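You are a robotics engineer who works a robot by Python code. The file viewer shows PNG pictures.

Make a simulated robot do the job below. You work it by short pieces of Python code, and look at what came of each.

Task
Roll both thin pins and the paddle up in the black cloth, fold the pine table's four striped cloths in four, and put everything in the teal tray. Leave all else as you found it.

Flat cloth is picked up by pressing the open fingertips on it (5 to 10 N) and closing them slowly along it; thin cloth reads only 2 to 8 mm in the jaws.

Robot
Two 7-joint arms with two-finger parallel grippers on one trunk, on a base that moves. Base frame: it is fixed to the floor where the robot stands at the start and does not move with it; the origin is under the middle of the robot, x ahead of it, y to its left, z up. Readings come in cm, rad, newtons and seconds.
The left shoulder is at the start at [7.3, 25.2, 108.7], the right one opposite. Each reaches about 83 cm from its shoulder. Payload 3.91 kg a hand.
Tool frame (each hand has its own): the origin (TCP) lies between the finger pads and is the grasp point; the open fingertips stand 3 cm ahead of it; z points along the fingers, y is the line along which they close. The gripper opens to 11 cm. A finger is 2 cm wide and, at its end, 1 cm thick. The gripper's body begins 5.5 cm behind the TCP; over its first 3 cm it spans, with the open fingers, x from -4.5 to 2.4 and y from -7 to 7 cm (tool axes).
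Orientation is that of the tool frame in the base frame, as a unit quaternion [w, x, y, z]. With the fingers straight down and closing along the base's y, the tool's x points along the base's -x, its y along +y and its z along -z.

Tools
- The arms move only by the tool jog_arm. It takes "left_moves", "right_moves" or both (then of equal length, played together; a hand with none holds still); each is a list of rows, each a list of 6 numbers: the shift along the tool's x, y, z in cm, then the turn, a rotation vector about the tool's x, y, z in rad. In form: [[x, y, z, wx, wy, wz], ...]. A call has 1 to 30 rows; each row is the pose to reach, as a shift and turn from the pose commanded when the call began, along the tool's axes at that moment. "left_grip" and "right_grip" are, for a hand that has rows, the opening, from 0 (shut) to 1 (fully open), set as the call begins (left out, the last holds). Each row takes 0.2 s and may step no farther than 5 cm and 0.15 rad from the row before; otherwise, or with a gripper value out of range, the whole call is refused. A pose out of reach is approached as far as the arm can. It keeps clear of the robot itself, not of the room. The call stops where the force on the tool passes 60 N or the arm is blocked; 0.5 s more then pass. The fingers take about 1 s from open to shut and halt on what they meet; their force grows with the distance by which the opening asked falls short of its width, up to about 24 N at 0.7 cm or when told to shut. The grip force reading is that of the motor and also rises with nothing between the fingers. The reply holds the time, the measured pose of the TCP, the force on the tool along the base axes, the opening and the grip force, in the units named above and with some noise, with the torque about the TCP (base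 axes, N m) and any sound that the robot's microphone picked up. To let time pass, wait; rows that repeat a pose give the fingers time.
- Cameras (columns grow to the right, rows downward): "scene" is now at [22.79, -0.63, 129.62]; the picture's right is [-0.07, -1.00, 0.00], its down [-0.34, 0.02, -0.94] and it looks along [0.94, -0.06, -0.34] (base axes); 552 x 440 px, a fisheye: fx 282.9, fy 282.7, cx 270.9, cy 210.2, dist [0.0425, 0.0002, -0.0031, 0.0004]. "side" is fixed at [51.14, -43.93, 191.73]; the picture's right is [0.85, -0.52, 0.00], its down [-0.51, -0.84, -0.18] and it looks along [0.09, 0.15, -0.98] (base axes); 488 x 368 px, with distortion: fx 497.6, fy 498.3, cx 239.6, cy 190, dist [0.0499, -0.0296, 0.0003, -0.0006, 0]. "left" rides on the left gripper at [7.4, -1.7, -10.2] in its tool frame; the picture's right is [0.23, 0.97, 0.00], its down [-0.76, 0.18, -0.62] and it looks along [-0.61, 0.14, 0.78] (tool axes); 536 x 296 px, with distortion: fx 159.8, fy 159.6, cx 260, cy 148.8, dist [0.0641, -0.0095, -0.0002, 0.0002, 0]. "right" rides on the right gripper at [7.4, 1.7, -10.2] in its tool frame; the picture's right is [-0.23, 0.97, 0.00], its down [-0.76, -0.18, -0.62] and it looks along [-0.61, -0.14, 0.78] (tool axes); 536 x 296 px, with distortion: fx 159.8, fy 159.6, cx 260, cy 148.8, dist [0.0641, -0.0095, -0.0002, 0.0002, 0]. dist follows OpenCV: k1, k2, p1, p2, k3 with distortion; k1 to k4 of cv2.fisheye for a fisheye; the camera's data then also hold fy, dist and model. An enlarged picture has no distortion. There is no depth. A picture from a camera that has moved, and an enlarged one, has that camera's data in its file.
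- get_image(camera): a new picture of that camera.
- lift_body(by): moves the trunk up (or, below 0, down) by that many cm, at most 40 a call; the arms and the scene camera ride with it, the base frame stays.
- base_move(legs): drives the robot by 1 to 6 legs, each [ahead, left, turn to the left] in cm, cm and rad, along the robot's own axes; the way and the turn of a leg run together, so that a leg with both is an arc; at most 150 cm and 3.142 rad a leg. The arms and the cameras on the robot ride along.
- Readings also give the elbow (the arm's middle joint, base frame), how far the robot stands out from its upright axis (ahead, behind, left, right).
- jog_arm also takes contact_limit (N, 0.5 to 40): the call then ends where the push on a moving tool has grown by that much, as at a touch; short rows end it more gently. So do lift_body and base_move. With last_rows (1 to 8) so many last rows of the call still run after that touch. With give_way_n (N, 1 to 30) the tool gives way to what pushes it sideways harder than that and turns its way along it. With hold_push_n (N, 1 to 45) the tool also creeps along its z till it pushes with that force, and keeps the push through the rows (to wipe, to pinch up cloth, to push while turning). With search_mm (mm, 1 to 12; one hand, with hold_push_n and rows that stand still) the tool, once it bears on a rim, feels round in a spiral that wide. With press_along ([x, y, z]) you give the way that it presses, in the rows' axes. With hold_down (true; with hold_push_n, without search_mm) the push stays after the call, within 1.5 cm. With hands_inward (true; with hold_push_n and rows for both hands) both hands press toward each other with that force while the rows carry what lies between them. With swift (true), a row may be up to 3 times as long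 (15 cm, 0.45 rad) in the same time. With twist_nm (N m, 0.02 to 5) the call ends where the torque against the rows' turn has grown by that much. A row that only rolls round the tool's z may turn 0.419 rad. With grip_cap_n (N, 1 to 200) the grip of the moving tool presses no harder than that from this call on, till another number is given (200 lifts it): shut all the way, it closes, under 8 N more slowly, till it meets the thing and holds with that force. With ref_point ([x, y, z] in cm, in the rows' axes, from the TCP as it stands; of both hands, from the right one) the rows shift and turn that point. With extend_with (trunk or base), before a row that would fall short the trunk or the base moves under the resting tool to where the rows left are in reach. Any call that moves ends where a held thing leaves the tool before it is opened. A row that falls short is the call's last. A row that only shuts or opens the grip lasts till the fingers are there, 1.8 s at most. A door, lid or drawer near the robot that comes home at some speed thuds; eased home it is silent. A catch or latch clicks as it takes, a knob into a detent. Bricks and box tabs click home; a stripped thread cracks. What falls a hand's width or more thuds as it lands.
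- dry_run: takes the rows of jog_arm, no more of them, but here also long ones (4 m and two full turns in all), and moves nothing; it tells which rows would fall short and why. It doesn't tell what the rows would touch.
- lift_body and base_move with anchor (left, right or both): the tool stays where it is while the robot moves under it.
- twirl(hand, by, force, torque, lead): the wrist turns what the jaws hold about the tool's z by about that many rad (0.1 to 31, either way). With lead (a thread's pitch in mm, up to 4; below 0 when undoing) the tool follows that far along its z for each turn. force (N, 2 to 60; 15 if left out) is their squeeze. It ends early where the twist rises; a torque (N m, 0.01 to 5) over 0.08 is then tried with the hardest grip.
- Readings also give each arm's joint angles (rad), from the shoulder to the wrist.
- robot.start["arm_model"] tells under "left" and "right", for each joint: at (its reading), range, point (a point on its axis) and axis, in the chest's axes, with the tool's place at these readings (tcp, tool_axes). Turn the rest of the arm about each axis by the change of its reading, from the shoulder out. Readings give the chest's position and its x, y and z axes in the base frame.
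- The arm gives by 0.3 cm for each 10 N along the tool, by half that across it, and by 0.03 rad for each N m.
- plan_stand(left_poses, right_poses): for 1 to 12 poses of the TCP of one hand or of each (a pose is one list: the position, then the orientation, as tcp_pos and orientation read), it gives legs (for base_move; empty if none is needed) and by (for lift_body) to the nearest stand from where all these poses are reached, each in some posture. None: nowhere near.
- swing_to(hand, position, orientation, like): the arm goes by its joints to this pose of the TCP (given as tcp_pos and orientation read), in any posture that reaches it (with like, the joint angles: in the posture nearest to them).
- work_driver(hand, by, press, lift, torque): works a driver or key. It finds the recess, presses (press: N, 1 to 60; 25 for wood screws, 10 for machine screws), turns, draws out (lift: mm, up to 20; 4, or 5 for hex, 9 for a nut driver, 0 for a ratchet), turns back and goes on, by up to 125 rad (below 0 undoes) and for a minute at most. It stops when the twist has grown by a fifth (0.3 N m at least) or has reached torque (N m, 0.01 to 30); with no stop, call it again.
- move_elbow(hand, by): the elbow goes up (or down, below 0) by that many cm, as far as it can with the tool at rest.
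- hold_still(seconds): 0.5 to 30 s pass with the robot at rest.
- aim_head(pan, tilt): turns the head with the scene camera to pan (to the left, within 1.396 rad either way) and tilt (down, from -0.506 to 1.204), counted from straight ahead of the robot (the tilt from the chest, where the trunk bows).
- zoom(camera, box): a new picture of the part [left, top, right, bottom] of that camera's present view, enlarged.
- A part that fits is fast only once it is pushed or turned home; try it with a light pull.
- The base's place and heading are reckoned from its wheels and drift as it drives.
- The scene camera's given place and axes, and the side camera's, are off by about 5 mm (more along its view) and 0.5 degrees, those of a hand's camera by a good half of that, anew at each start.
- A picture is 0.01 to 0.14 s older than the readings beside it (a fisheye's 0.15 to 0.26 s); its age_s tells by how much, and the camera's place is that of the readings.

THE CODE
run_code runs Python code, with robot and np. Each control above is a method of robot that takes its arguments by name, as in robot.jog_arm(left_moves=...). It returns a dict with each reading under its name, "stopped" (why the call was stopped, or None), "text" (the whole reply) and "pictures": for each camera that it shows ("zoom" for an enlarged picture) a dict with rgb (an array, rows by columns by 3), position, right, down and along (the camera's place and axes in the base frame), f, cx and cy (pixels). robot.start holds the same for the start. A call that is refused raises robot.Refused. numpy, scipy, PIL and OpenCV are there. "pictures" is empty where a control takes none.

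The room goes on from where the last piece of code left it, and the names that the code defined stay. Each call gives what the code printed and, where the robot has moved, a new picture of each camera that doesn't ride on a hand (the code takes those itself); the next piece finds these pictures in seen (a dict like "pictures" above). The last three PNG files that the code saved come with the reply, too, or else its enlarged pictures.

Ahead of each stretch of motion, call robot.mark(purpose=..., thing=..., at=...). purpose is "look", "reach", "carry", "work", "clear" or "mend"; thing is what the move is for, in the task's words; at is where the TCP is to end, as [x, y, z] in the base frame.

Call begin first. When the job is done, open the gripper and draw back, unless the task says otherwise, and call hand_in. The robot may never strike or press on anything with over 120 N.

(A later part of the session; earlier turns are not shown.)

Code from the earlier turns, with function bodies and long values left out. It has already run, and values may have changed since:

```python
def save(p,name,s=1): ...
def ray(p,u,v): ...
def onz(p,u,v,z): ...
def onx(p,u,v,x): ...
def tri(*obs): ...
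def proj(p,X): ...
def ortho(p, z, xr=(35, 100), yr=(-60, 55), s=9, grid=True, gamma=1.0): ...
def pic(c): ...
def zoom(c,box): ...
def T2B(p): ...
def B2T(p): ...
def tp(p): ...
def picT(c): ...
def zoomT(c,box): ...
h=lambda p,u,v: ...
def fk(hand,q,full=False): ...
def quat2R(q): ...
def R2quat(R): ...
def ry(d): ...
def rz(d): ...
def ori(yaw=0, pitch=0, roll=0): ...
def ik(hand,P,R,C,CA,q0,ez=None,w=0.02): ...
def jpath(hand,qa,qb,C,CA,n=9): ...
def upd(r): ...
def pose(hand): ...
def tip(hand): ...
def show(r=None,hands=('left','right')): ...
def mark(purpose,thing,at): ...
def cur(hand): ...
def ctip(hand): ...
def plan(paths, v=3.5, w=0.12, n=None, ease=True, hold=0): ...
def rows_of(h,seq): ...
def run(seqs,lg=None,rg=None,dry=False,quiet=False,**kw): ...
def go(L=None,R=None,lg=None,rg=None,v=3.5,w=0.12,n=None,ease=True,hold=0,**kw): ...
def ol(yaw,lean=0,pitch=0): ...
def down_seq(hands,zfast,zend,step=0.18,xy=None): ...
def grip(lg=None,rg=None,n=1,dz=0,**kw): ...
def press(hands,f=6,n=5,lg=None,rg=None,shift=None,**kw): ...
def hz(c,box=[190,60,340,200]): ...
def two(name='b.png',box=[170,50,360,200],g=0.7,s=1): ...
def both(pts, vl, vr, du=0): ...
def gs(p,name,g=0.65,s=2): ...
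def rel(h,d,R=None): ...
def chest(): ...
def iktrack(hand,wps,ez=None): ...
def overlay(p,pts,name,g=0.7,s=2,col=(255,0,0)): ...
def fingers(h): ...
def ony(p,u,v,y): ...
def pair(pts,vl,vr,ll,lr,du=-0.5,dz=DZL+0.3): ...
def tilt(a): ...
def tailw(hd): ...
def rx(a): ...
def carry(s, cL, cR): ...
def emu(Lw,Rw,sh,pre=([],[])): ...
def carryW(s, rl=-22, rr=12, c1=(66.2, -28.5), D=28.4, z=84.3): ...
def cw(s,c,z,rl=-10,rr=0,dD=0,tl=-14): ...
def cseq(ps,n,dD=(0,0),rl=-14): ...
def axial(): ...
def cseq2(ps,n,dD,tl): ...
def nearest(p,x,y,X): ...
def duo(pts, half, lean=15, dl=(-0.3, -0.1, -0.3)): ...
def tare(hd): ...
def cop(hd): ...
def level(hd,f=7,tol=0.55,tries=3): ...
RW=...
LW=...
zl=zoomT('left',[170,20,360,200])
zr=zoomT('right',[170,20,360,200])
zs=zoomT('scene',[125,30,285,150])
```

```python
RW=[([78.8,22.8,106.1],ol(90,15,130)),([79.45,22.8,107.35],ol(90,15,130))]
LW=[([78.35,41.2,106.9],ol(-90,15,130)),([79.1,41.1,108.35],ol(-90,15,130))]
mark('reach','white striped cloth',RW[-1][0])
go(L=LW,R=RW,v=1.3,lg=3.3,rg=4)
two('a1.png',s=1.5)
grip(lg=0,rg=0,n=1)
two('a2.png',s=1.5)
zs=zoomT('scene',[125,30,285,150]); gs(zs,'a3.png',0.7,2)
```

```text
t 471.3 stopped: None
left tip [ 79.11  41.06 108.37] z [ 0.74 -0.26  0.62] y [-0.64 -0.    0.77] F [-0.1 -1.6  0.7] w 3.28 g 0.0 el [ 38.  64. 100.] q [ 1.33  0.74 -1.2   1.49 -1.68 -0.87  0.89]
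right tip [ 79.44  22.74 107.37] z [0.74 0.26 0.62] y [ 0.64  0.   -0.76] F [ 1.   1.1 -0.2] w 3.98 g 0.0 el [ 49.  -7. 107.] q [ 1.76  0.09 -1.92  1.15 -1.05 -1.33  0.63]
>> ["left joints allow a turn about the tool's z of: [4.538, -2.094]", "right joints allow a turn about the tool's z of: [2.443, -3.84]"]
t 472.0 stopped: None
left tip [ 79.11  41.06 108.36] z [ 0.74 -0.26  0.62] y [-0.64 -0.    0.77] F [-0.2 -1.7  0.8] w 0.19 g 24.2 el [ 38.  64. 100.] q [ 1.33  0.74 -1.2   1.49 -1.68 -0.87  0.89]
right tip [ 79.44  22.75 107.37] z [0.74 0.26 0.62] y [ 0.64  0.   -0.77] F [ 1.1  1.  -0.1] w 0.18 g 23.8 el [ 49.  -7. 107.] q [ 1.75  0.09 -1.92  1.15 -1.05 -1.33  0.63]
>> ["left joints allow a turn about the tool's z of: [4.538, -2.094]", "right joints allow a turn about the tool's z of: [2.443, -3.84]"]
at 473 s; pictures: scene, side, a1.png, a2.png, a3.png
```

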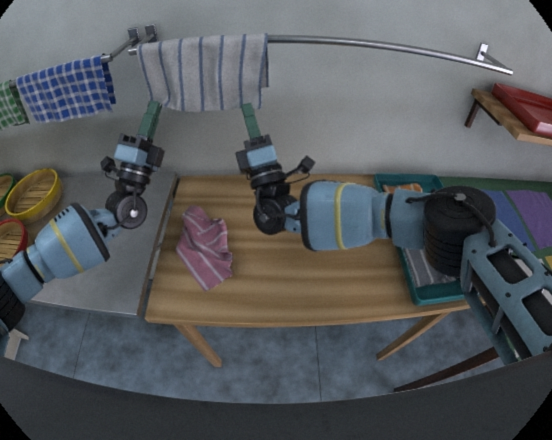

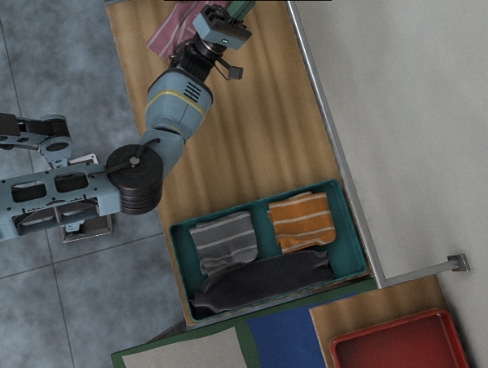

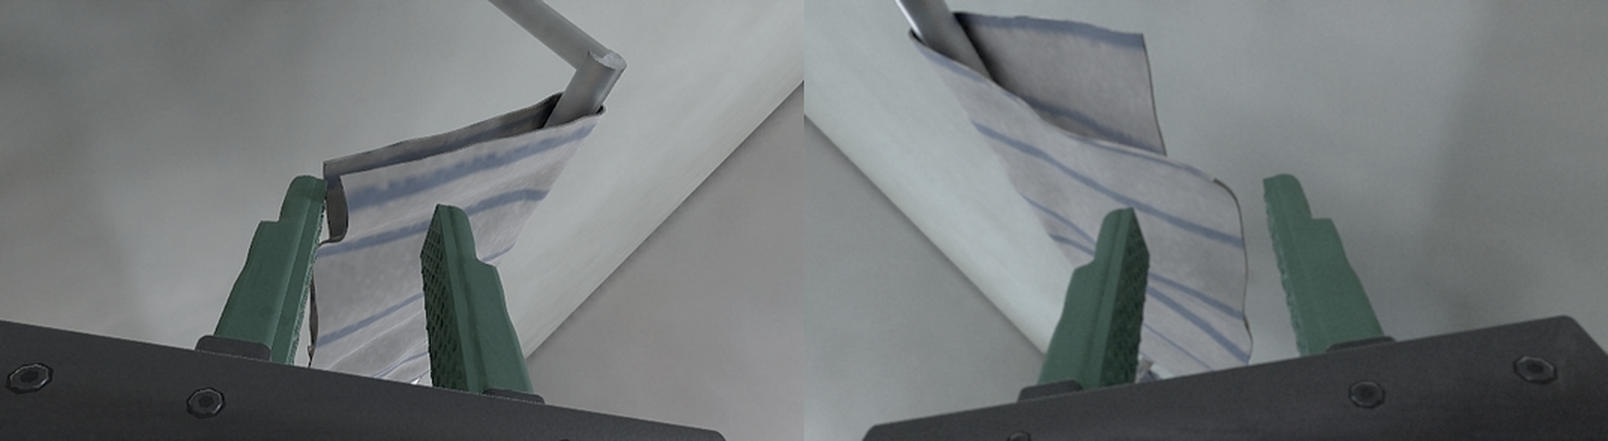

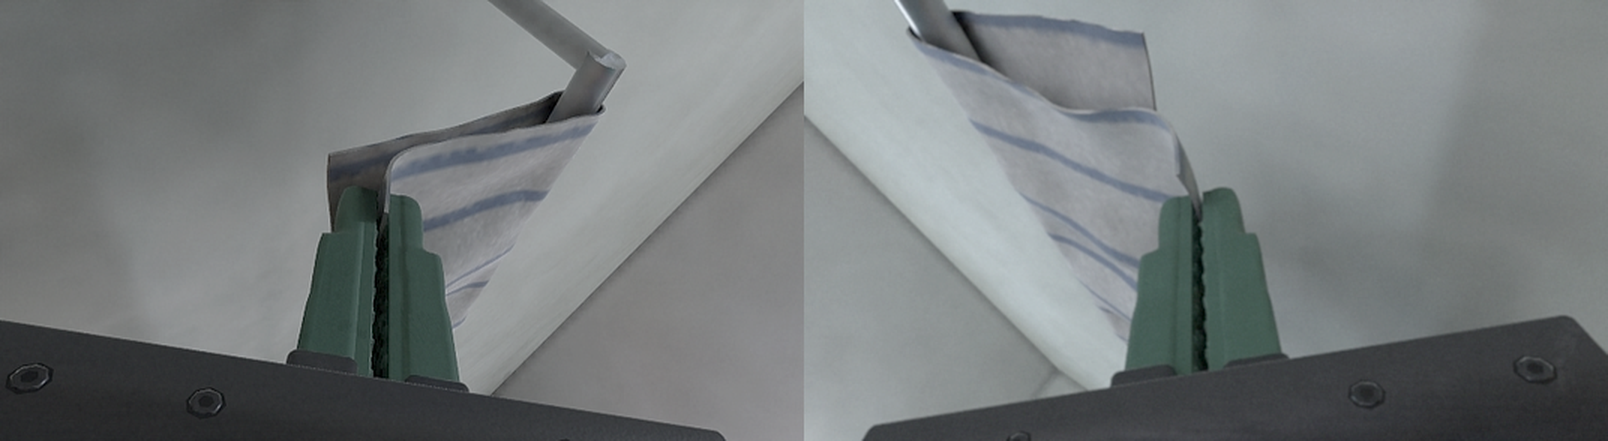

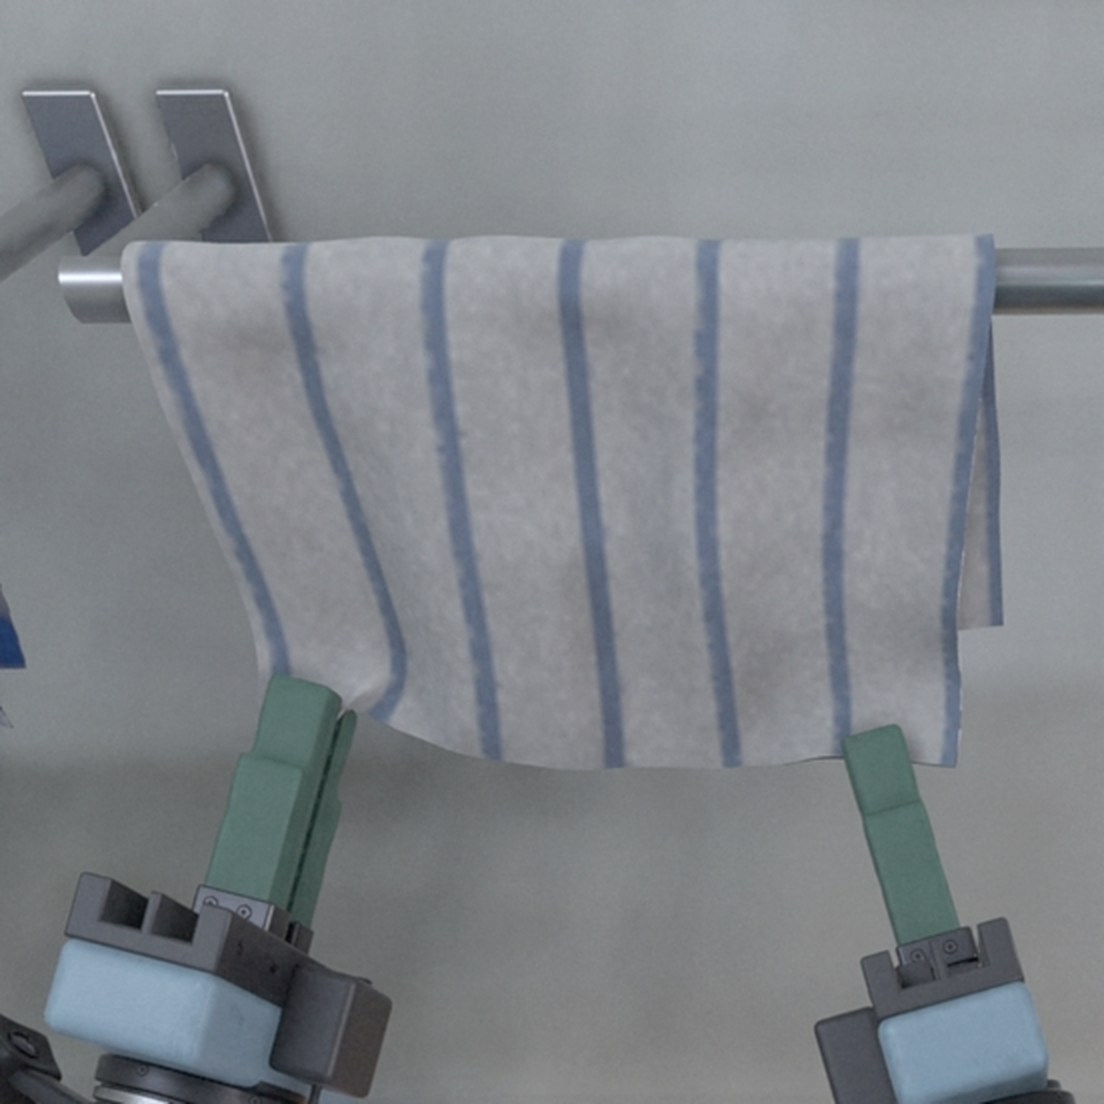

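```python
D=duo([(74,31.6,108.6,110),(67.5,30.5,111,76),(61,28,112.5,40),(56,24,112.5,24),(54.8,17,111,19),(54.8,11,108.8,18)],9.4)
go(**D,v=3,w=0.12,dry=True)
```

```text
every row is in reach
at 473 s; pictures: scene, side
```

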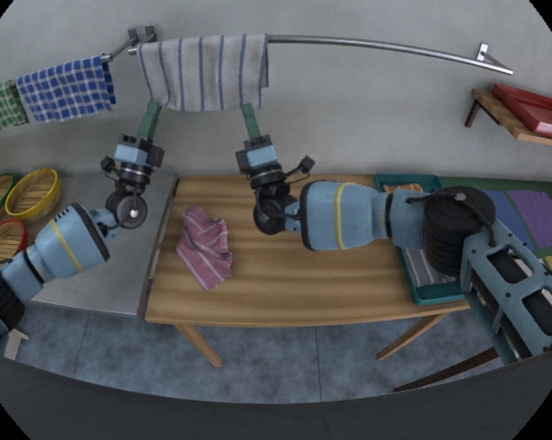

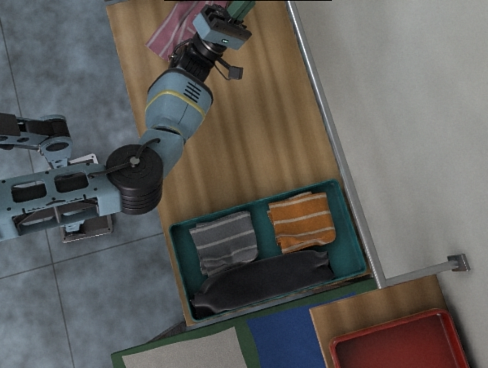

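```python
mark('carry','white striped cloth',D['R'][-1][0])
go(**D,v=3,w=0.12)
zs=zoomT('scene',[190,150,400,330]); gs(zs,'a1.png',0.7,2)
zd=zoomT('side',[90,0,230,190]); gs(zd,'a2.png',0.7,2)
two('a3.png')
```

```text
t 477.5 stopped: None
left tip [ 54.48  20.25 108.5 ] z [ 0.3  -0.26 -0.92] y [0.95 0.   0.31] F [ 0.  -0.4  0.5] w 0.19 g 24.0 el [ 47.  56. 121.] q [ 2.13  0.46 -1.29  2.06  1.5  -1.56  0.  ]
right tip [ 54.74   1.55 108.8 ] z [ 0.3   0.26 -0.92] y [-0.95 -0.   -0.31] F [ 0.8  0.8 -0.5] w 0.18 g 23.6 el [ 40. -30. 114.] q [ 1.85  0.85 -0.94  2.2   1.57 -1.71 -0.31]
>> ["left joints allow a turn about the tool's z of: [2.967, -2.967]", "right joints allow a turn about the tool's z of: [3.316, -2.618]"]
at 479 s; pictures: scene, side, a1.png, a2.png, a3.png
```

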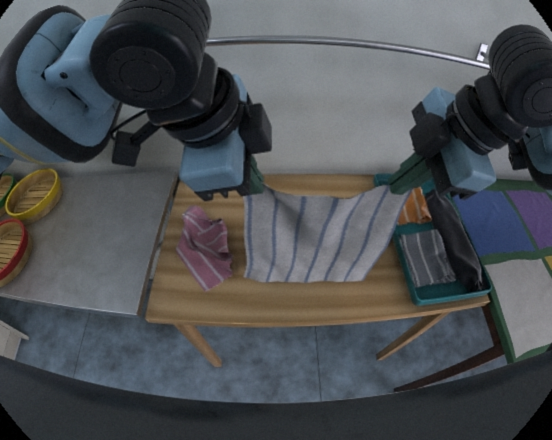

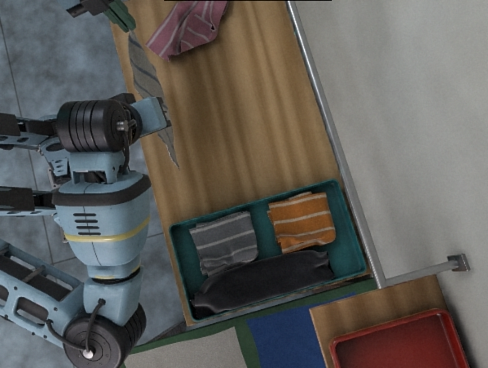

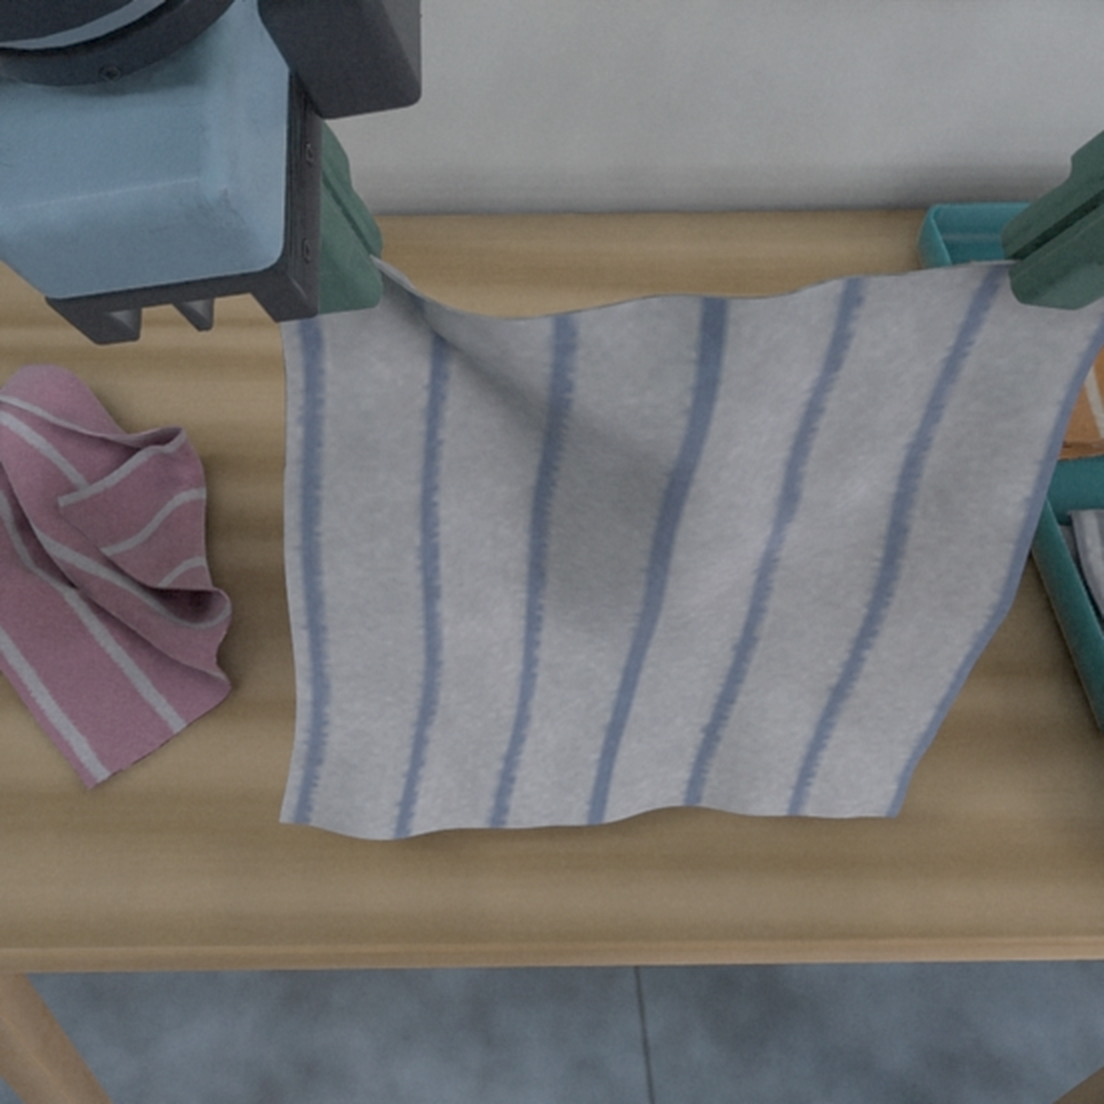

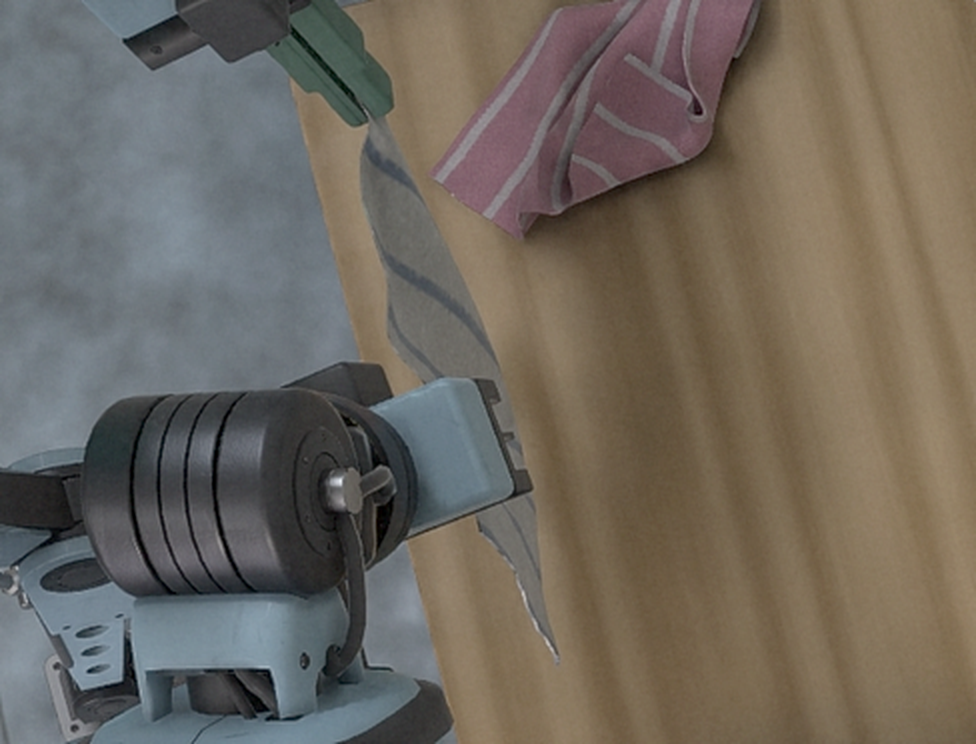

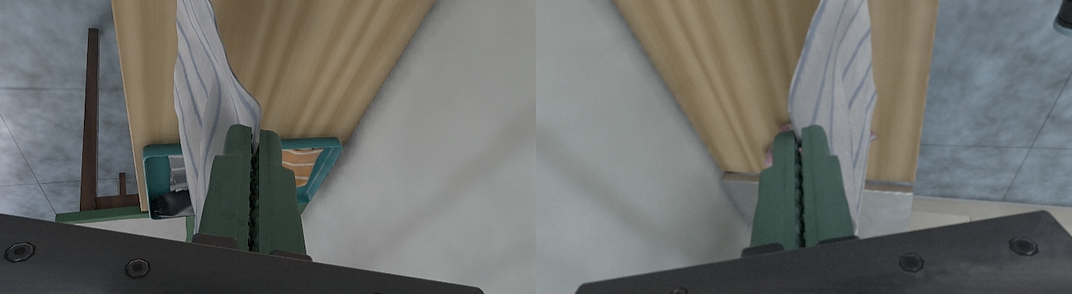

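```python
c=tri(h(zs,896,816),h(zd,558,664)); print(c)
Lh=108.8-c[0][2]; print(Lh)
if 26.5<Lh<29:
    dz=Lh-28
    D=duo([(55.4,10.8,107+dz,18),(57.5,10.6,104.5+dz,16),(62.5,10.5,99.5+dz,14),(72.8,10.5,89.2+dz,12)],9.72)
    mark('work','white striped cloth',D['R'][-1][0])
    go(**D,v=2.4,w=0.12)
    zs=zoomT('scene',[210,170,400,320]); gs(zs,'a1.png',0.7,2)
    pd=picT('side')
    save(np.hstack([ortho(zs,78.3,(46,80),(-8,30),16,gamma=0.7),ortho(pd,78.3,(46,80),(-8,30),16,gamma=0.7)]),'a2.png')
```

```text
(array([53.32, -1.  , 79.04]), [1.27, 1.27])
29.75999999999999
at 479 s; pictures: none, as the robot has not moved
```

```python
zs=zoomT('scene',[230,230,400,310]); gs(zs,'a1.png',0.7,2)
zd=zoomT('side',[120,90,220,190]); gs(zd,'a2.png',0.7,2)
```

```text
at 481 s; pictures: a1.png, a2.png
```

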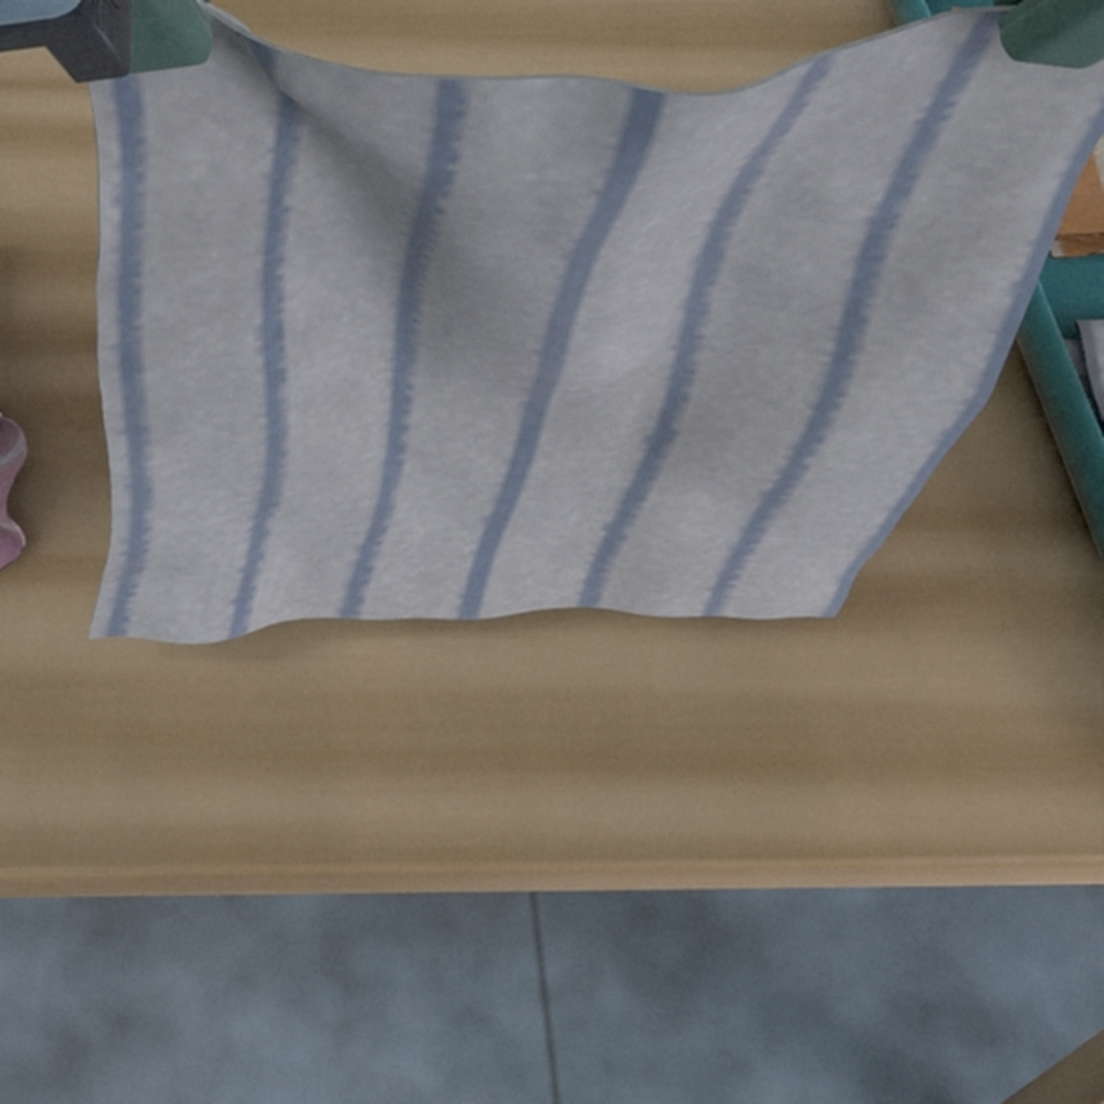

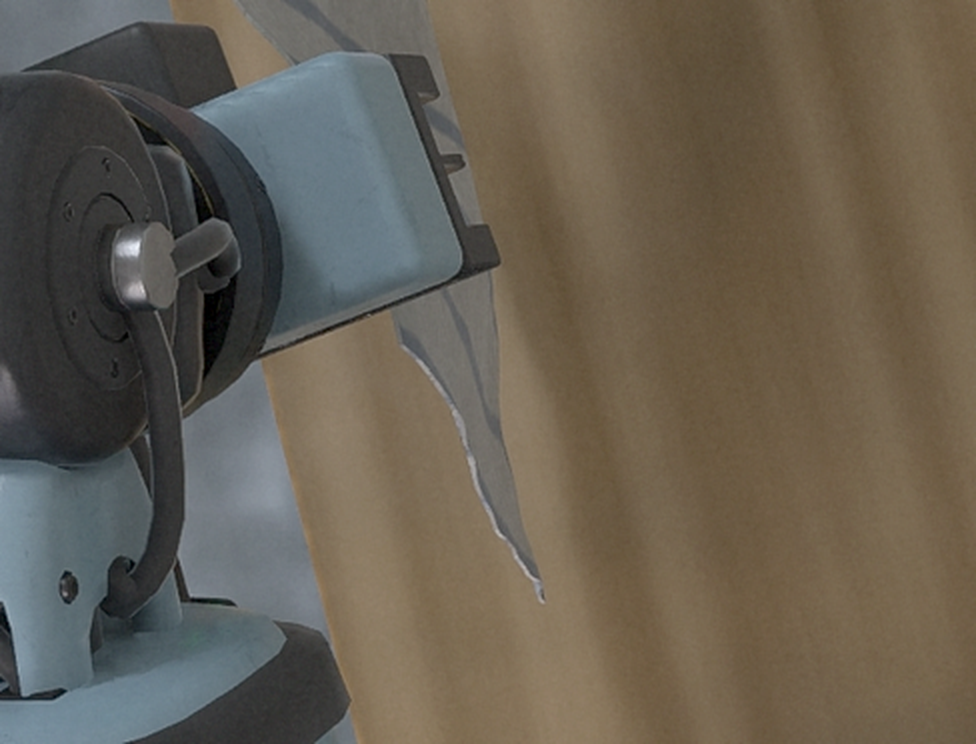

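```python
c=tri(h(zs,836,616),h(zd,544,604)); print(c)
for z in (79,80,81): print(z,[onz(*h(zs,x,y),z).round(1) for x,y in [(89,638),(470,620),(836,616)]], onz(*h(zd,544,604),z))
```

```text
(array([54.31, -0.98, 81.15]), [0.09, 0.09])
79 [array([54.6, 24. , 79. ]), array([55.3, 10.9, 79. ]), array([55.4, -1.7, 79. ])] [54.12 -0.51 79.  ]
80 [array([54.2, 23.9, 80. ]), array([54.8, 11.1, 80. ]), array([55. , -1.4, 80. ])] [54.18 -0.76 80.  ]
81 [array([53.7, 23.8, 81. ]), array([54.3, 11.2, 81. ]), array([54.5, -1. , 81. ])] [54.24 -1.01 81.  ]
at 481 s; pictures: none, as the robot has not moved
```

```python
dz=-0.4
D=duo([(55.4,10.8,107+dz,18),(57.5,10.6,104.5+dz,16),(62.5,10.5,99.5+dz,14),(72.8,10.5,89.2+dz,12)],9.75)
mark('work','white striped cloth',D['R'][-1][0])
go(**D,v=2.4,w=0.12)
zs=zoomT('scene',[210,170,400,320]); gs(zs,'a1.png',0.7,2)
pd=picT('side')
save(np.hstack([ortho(zs,78.3,(46,80),(-8,30),16,gamma=0.7),ortho(pd,78.3,(46,80),(-8,30),16,gamma=0.7)]),'a2.png')
```

```text
t 483.6 stopped: None
left tip [72.53 20.09 88.48] z [ 0.2  -0.26 -0.94] y [0.98 0.   0.21] F [-0.1 -0.7  0.4] w 0.19 g 23.7 el [ 49.  50. 110.] q [ 1.8   0.27 -1.46  1.27  1.34 -1.24 -0.61]
right tip [72.78  0.74 88.79] z [ 0.2   0.26 -0.94] y [-0.98 -0.   -0.21] F [ 0.8  0.8 -0.4] w 0.18 g 23.9 el [ 44. -23. 106.] q [ 1.61  0.6  -1.14  1.43  1.28 -1.38 -0.87]
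>> ["left joints allow a turn about the tool's z of: [2.269, -3.665]", "right joints allow a turn about the tool's z of: [4.712, -2.094]"]
at 484 s; pictures: scene, side, a1.png, a2.png
```

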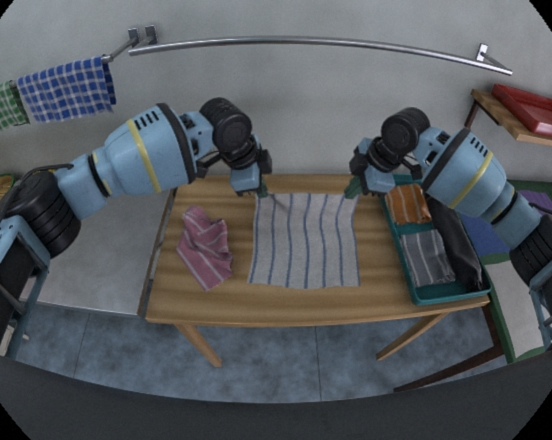

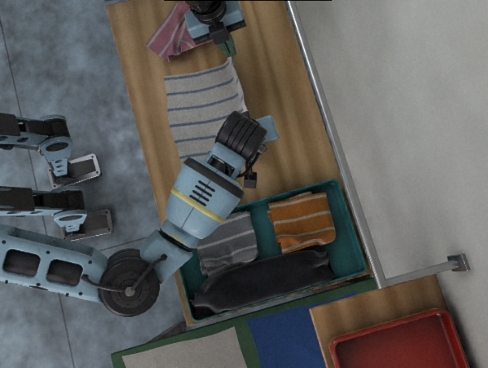

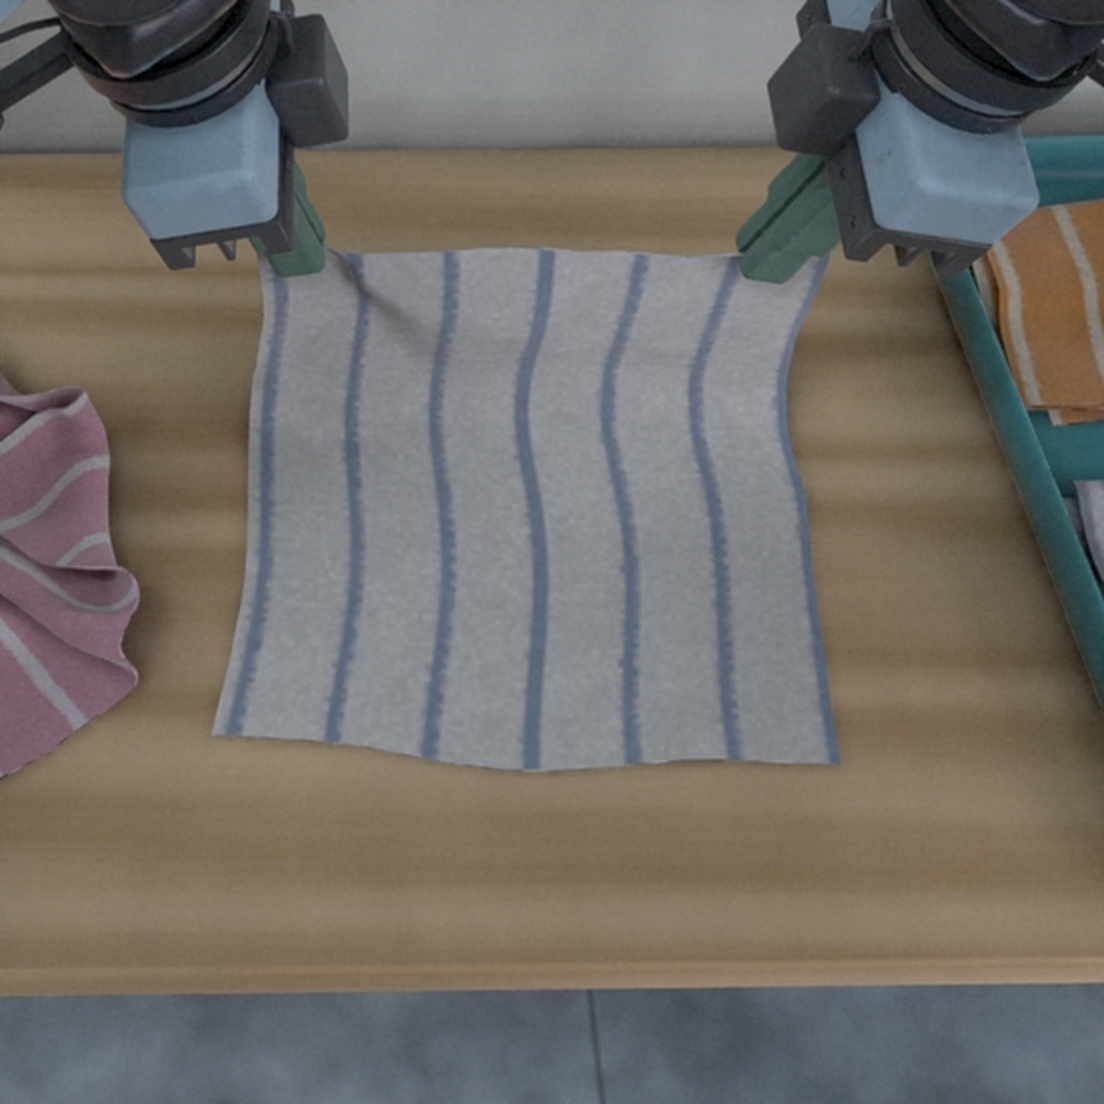

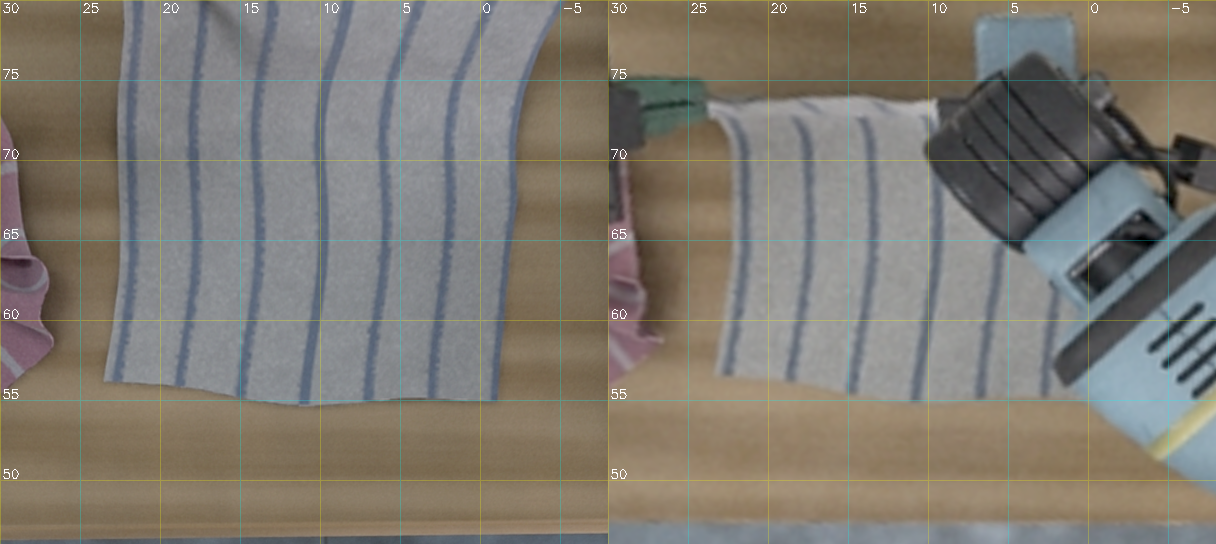

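```python
D=duo([(66.4,10.9,87.6,24),(60.4,11.2,84.5,40),(57.3,11.35,81.5,52),(56.5,11.35,80.05,55)],9.75,dl=(0.65,0.0,-0.3))
mark('work','white striped cloth',D['R'][-1][0])
go(**D,v=2.2,w=0.12)
zs=zoomT('scene',[210,190,400,320]); gs(zs,'a1.png',0.7,2)
zd=zoomT('side',[120,40,270,200]); 
save(np.hstack([ortho(zs,78.6,(46,80),(-8,30),16,gamma=0.7),ortho(zd,78.6,(46,80),(-8,30),16,gamma=0.7)]),'a2.png')
two('a3.png')
```

```text
t 486.5 stopped: None
left tip [57.13 21.03 79.74] z [ 0.79 -0.26 -0.55] y [0.58 0.   0.82] F [ 0.  -1.2  0.9] w 0.19 g 23.8 el [42. 57. 99.] q [ 1.45  0.49 -1.84  2.09 -0.12 -1.34  0.25]
right tip [56.44  1.55 80.02] z [ 0.79  0.26 -0.55] y [-0.57 -0.   -0.82] F [ 1.2  0.5 -0.8] w 0.18 g 23.6 el [ 28. -32.  97.] q [ 0.93  0.96 -1.27  2.26 -0.19 -0.99 -0.12]
>> ["left joints allow a turn about the tool's z of: [4.014, -4.189]", "right joints allow a turn about the tool's z of: [4.189, -3.665]"]
at 486 s; pictures: scene, side, a1.png, a2.png, a3.png
```

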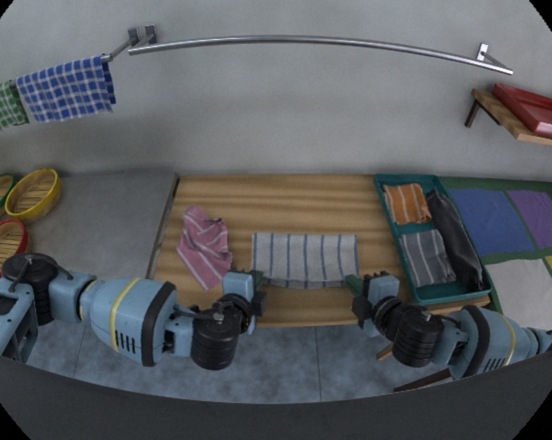

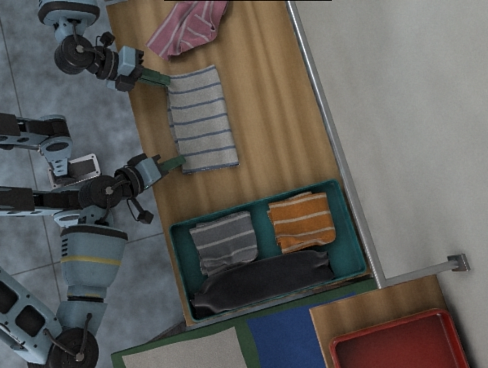

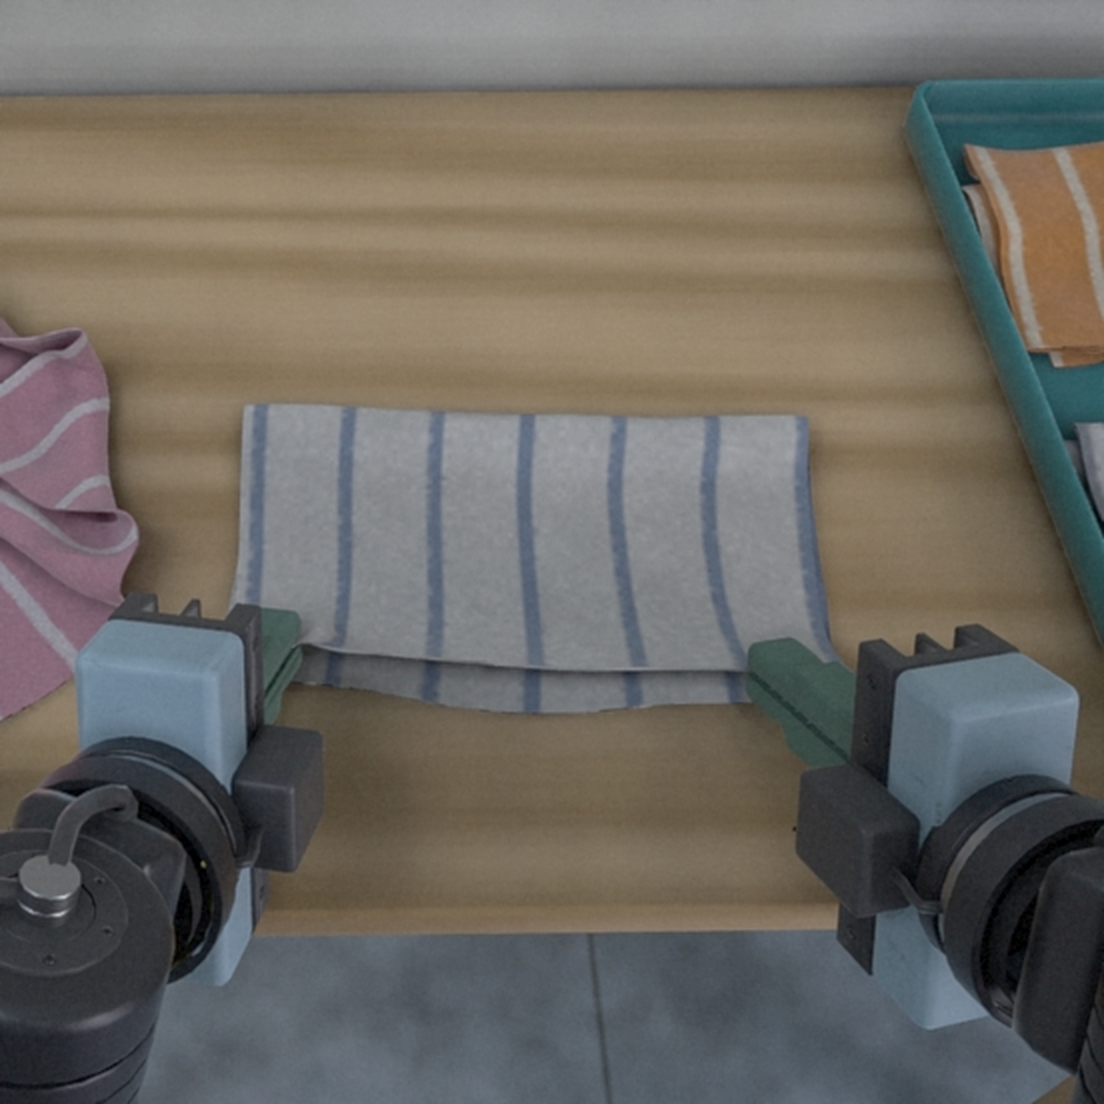

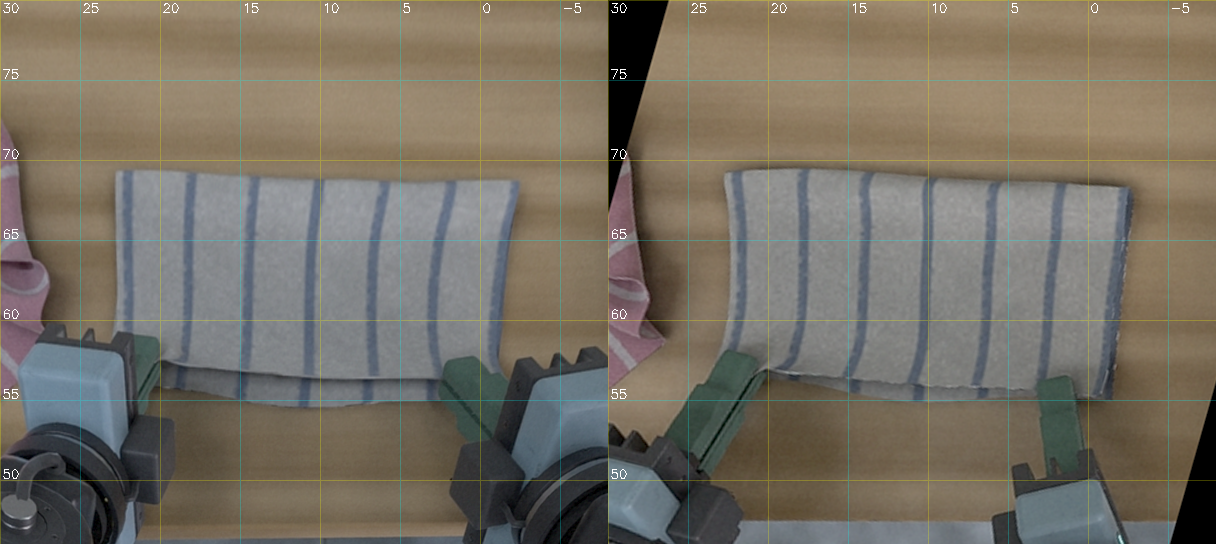

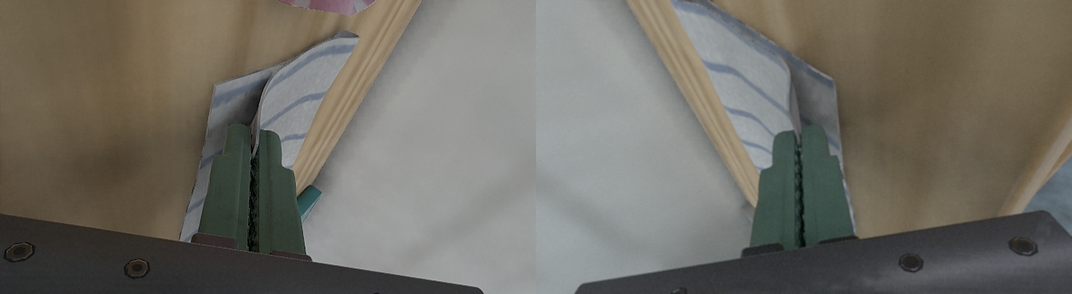

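```python
mark('clear','white striped cloth',[52.8,1.6,81])
grip(lg=1.3,rg=1.3,dz=0.3)
go(L=[rel('left',[-4.6,0.3,0.5])],R=[rel('right',[-3.6,0,0.9])],v=2,ease=False)
mark('reach','white striped cloth',[61.8,10.5,82.3])
go(R=[([54,3.3,85.5],ol(68,13,42)),([59,8.8,86],ol(18,7,12)),([61.8,10.5,82.3],ol(-3,5))],L=[rel('left',[-0.8,2,1.5]),rel('left',[-1.8,4.5,3]),rel('left',[-2,5,3.3])],v=3,w=0.135,rg=7.2)
pr=picT('right'); gs(pr,'a1.png',0.7,2)
zs=zoomT('scene',[210,190,400,320]); 
save(np.hstack([ortho(zs,78.6,(46,80),(-8,30),16,gamma=0.7),ortho(pr,78.6,(46,80),(-8,30),16,gamma=0.7)]),'a2.png')
```

```text
t 487.1 stopped: None
left tip [57.12 21.04 80.02] z [ 0.79 -0.26 -0.55] y [0.58 0.   0.82] F [-0.  -1.   0.7] w 1.3 g 0.0 el [42. 57. 99.] q [ 1.46  0.49 -1.84  2.09 -0.12 -1.35  0.24]
right tip [56.48  1.56 80.32] z [ 0.79  0.26 -0.55] y [-0.57 -0.   -0.82] F [ 1.   0.5 -0.9] w 1.28 g 0.0 el [ 28. -32.  98.] q [ 0.93  0.96 -1.26  2.27 -0.18 -0.99 -0.13]
>> ["left joints allow a turn about the tool's z of: [4.014, -4.189]", "right joints allow a turn about the tool's z of: [4.189, -3.665]"]
t 488.3 stopped: None
left tip [52.61 21.42 80.53] z [ 0.79 -0.26 -0.56] y [0.58 0.   0.82] F [ 0.2 -1.2  0.8] w 1.3 g 0.1 el [41. 57. 98.] q [ 1.4   0.5  -1.86  2.21 -0.19 -1.48  0.24]
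right tip [52.95  1.56 81.29] z [ 0.79  0.26 -0.55] y [-0.57 -0.   -0.82] F [ 1.3  0.7 -1. ] w 1.28 g 0.2 el [ 26. -33.  98.] q [ 0.89  1.   -1.29  2.38 -0.25 -1.06 -0.09]
>> ["left joints allow a turn about the tool's z of: [4.014, -4.014]", "right joints allow a turn about the tool's z of: [4.538, -3.665]"]
t 491.9 stopped: None
left tip [50.61 26.42 83.81] z [ 0.79 -0.26 -0.56] y [0.58 0.   0.82] F [ 0.2 -1.   0.9] w 1.3 g 0.1 el [ 40.  62. 100.] q [ 1.45  0.67 -1.89  2.41 -0.2  -1.5   0.23]
right tip [61.76 10.46 82.31] z [ 0.08 -0.   -1.  ] y [0.06 1.   0.  ] F [ 0.9  0.7 -0.3] w 7.25 g 0.1 el [ 42. -14.  96.] q [ 1.29  0.28 -0.96  1.63  0.8  -1.87  1.05]
>> ["left joints allow a turn about the tool's z of: [4.014, -4.189]", "right joints allow a turn about the tool's z of: [2.094, -4.363]"]
at 492 s; pictures: scene, side, a1.png, a2.png
```

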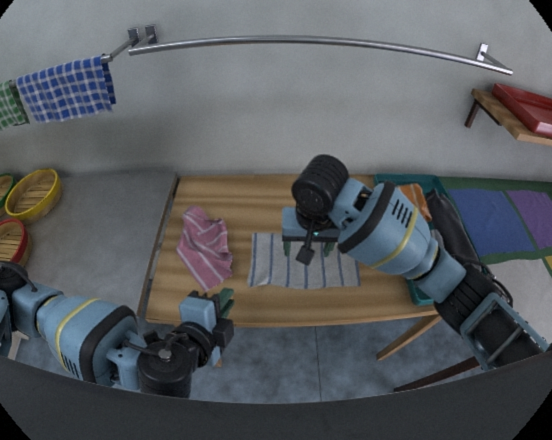

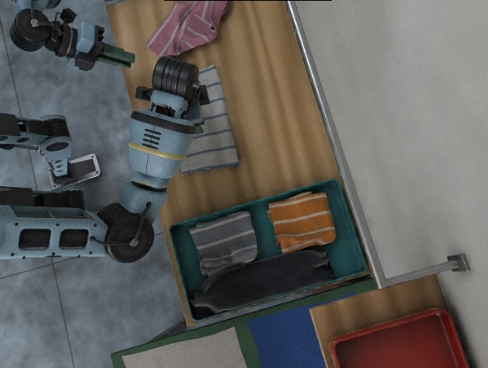

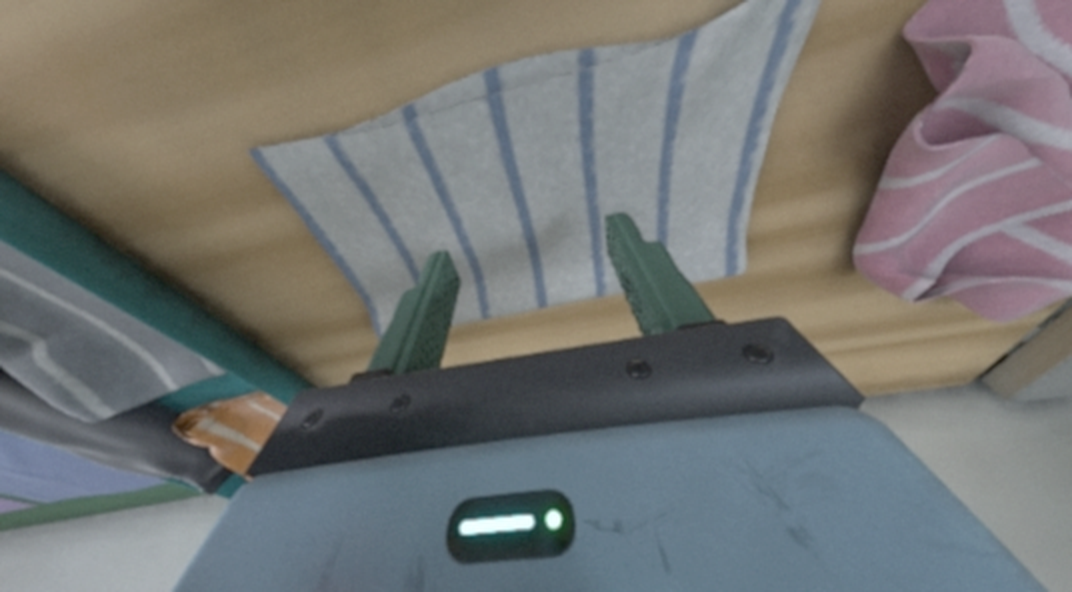

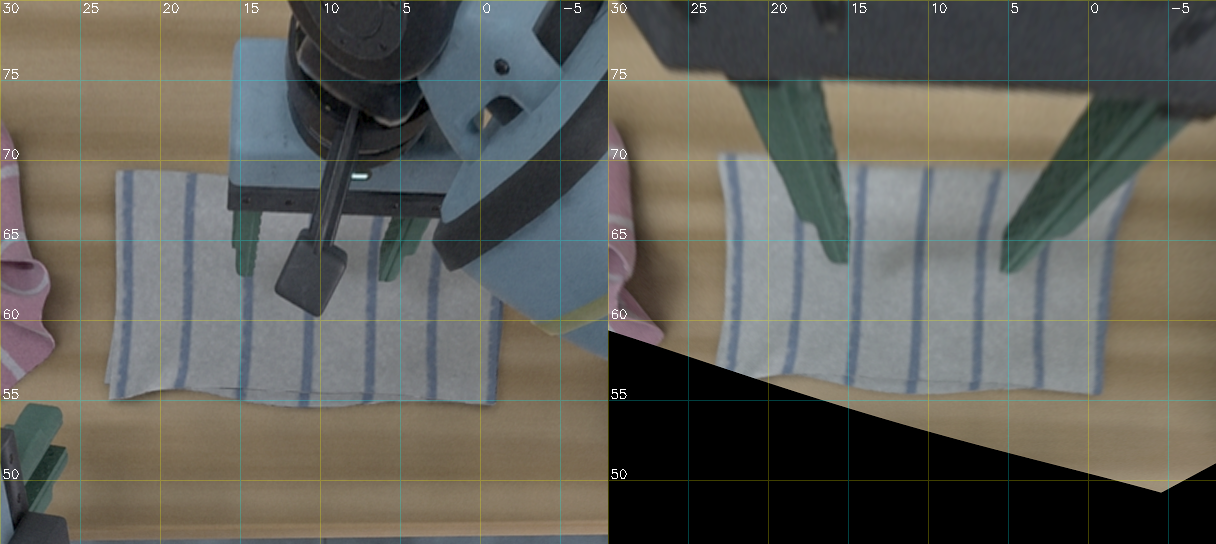

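```python
mark('reach','white striped cloth',[62,10.65,78.5])
go(R=[([62,10.65,79.1],ol(-3,5))],v=1.6)
tare('right')
press(['right'],7,5)
ok=level('right')
if ok:
    mark('work','white striped cloth',[62,10.65,78.5])
    press(['right'],7,8,rg=0,grip_cap_n=200)
gs(picT('right'),'a1.png',0.7,2)
```

```text
t 492.9 stopped: None
right tip [61.93 10.6  79.08] z [ 0.08 -0.   -1.  ] y [0.06 1.   0.  ] F [ 0.9  0.7 -0.6] w 7.25 g 0.1 el [ 42. -13.  95.] q [ 1.25  0.27 -0.98  1.58  0.76 -1.79  1.02]
>> ["right joints allow a turn about the tool's z of: [2.618, -4.363]"]
t 494.1 stopped: None
right tip [61.92 10.6  78.4 ] z [ 0.08 -0.   -1.  ] y [ 0.05  1.   -0.  ] F [ 0.4 -0.1  8.4] w 7.25 g 0.4 el [ 41. -13.  95.] q [ 1.25  0.27 -0.99  1.57  0.74 -1.78  1.02]
>> ["right joints allow a turn about the tool's z of: [2.618, -4.363]"]
cop -1.47 [-0.4 -0.7  9. ]
t 500.7 stopped: None
right tip [62.04 10.66 78.41] z [ 0.09 -0.   -1.  ] y [0.05 1.   0.  ] F [0.9 0.9 7.3] w 0.46 g 5.8 el [ 41. -13.  95.] q [ 1.24  0.27 -0.99  1.57  0.74 -1.77  1.01]
>> ["right joints allow a turn about the tool's z of: [2.618, -4.363]"]
at 501 s; pictures: scene, side, a1.png
```

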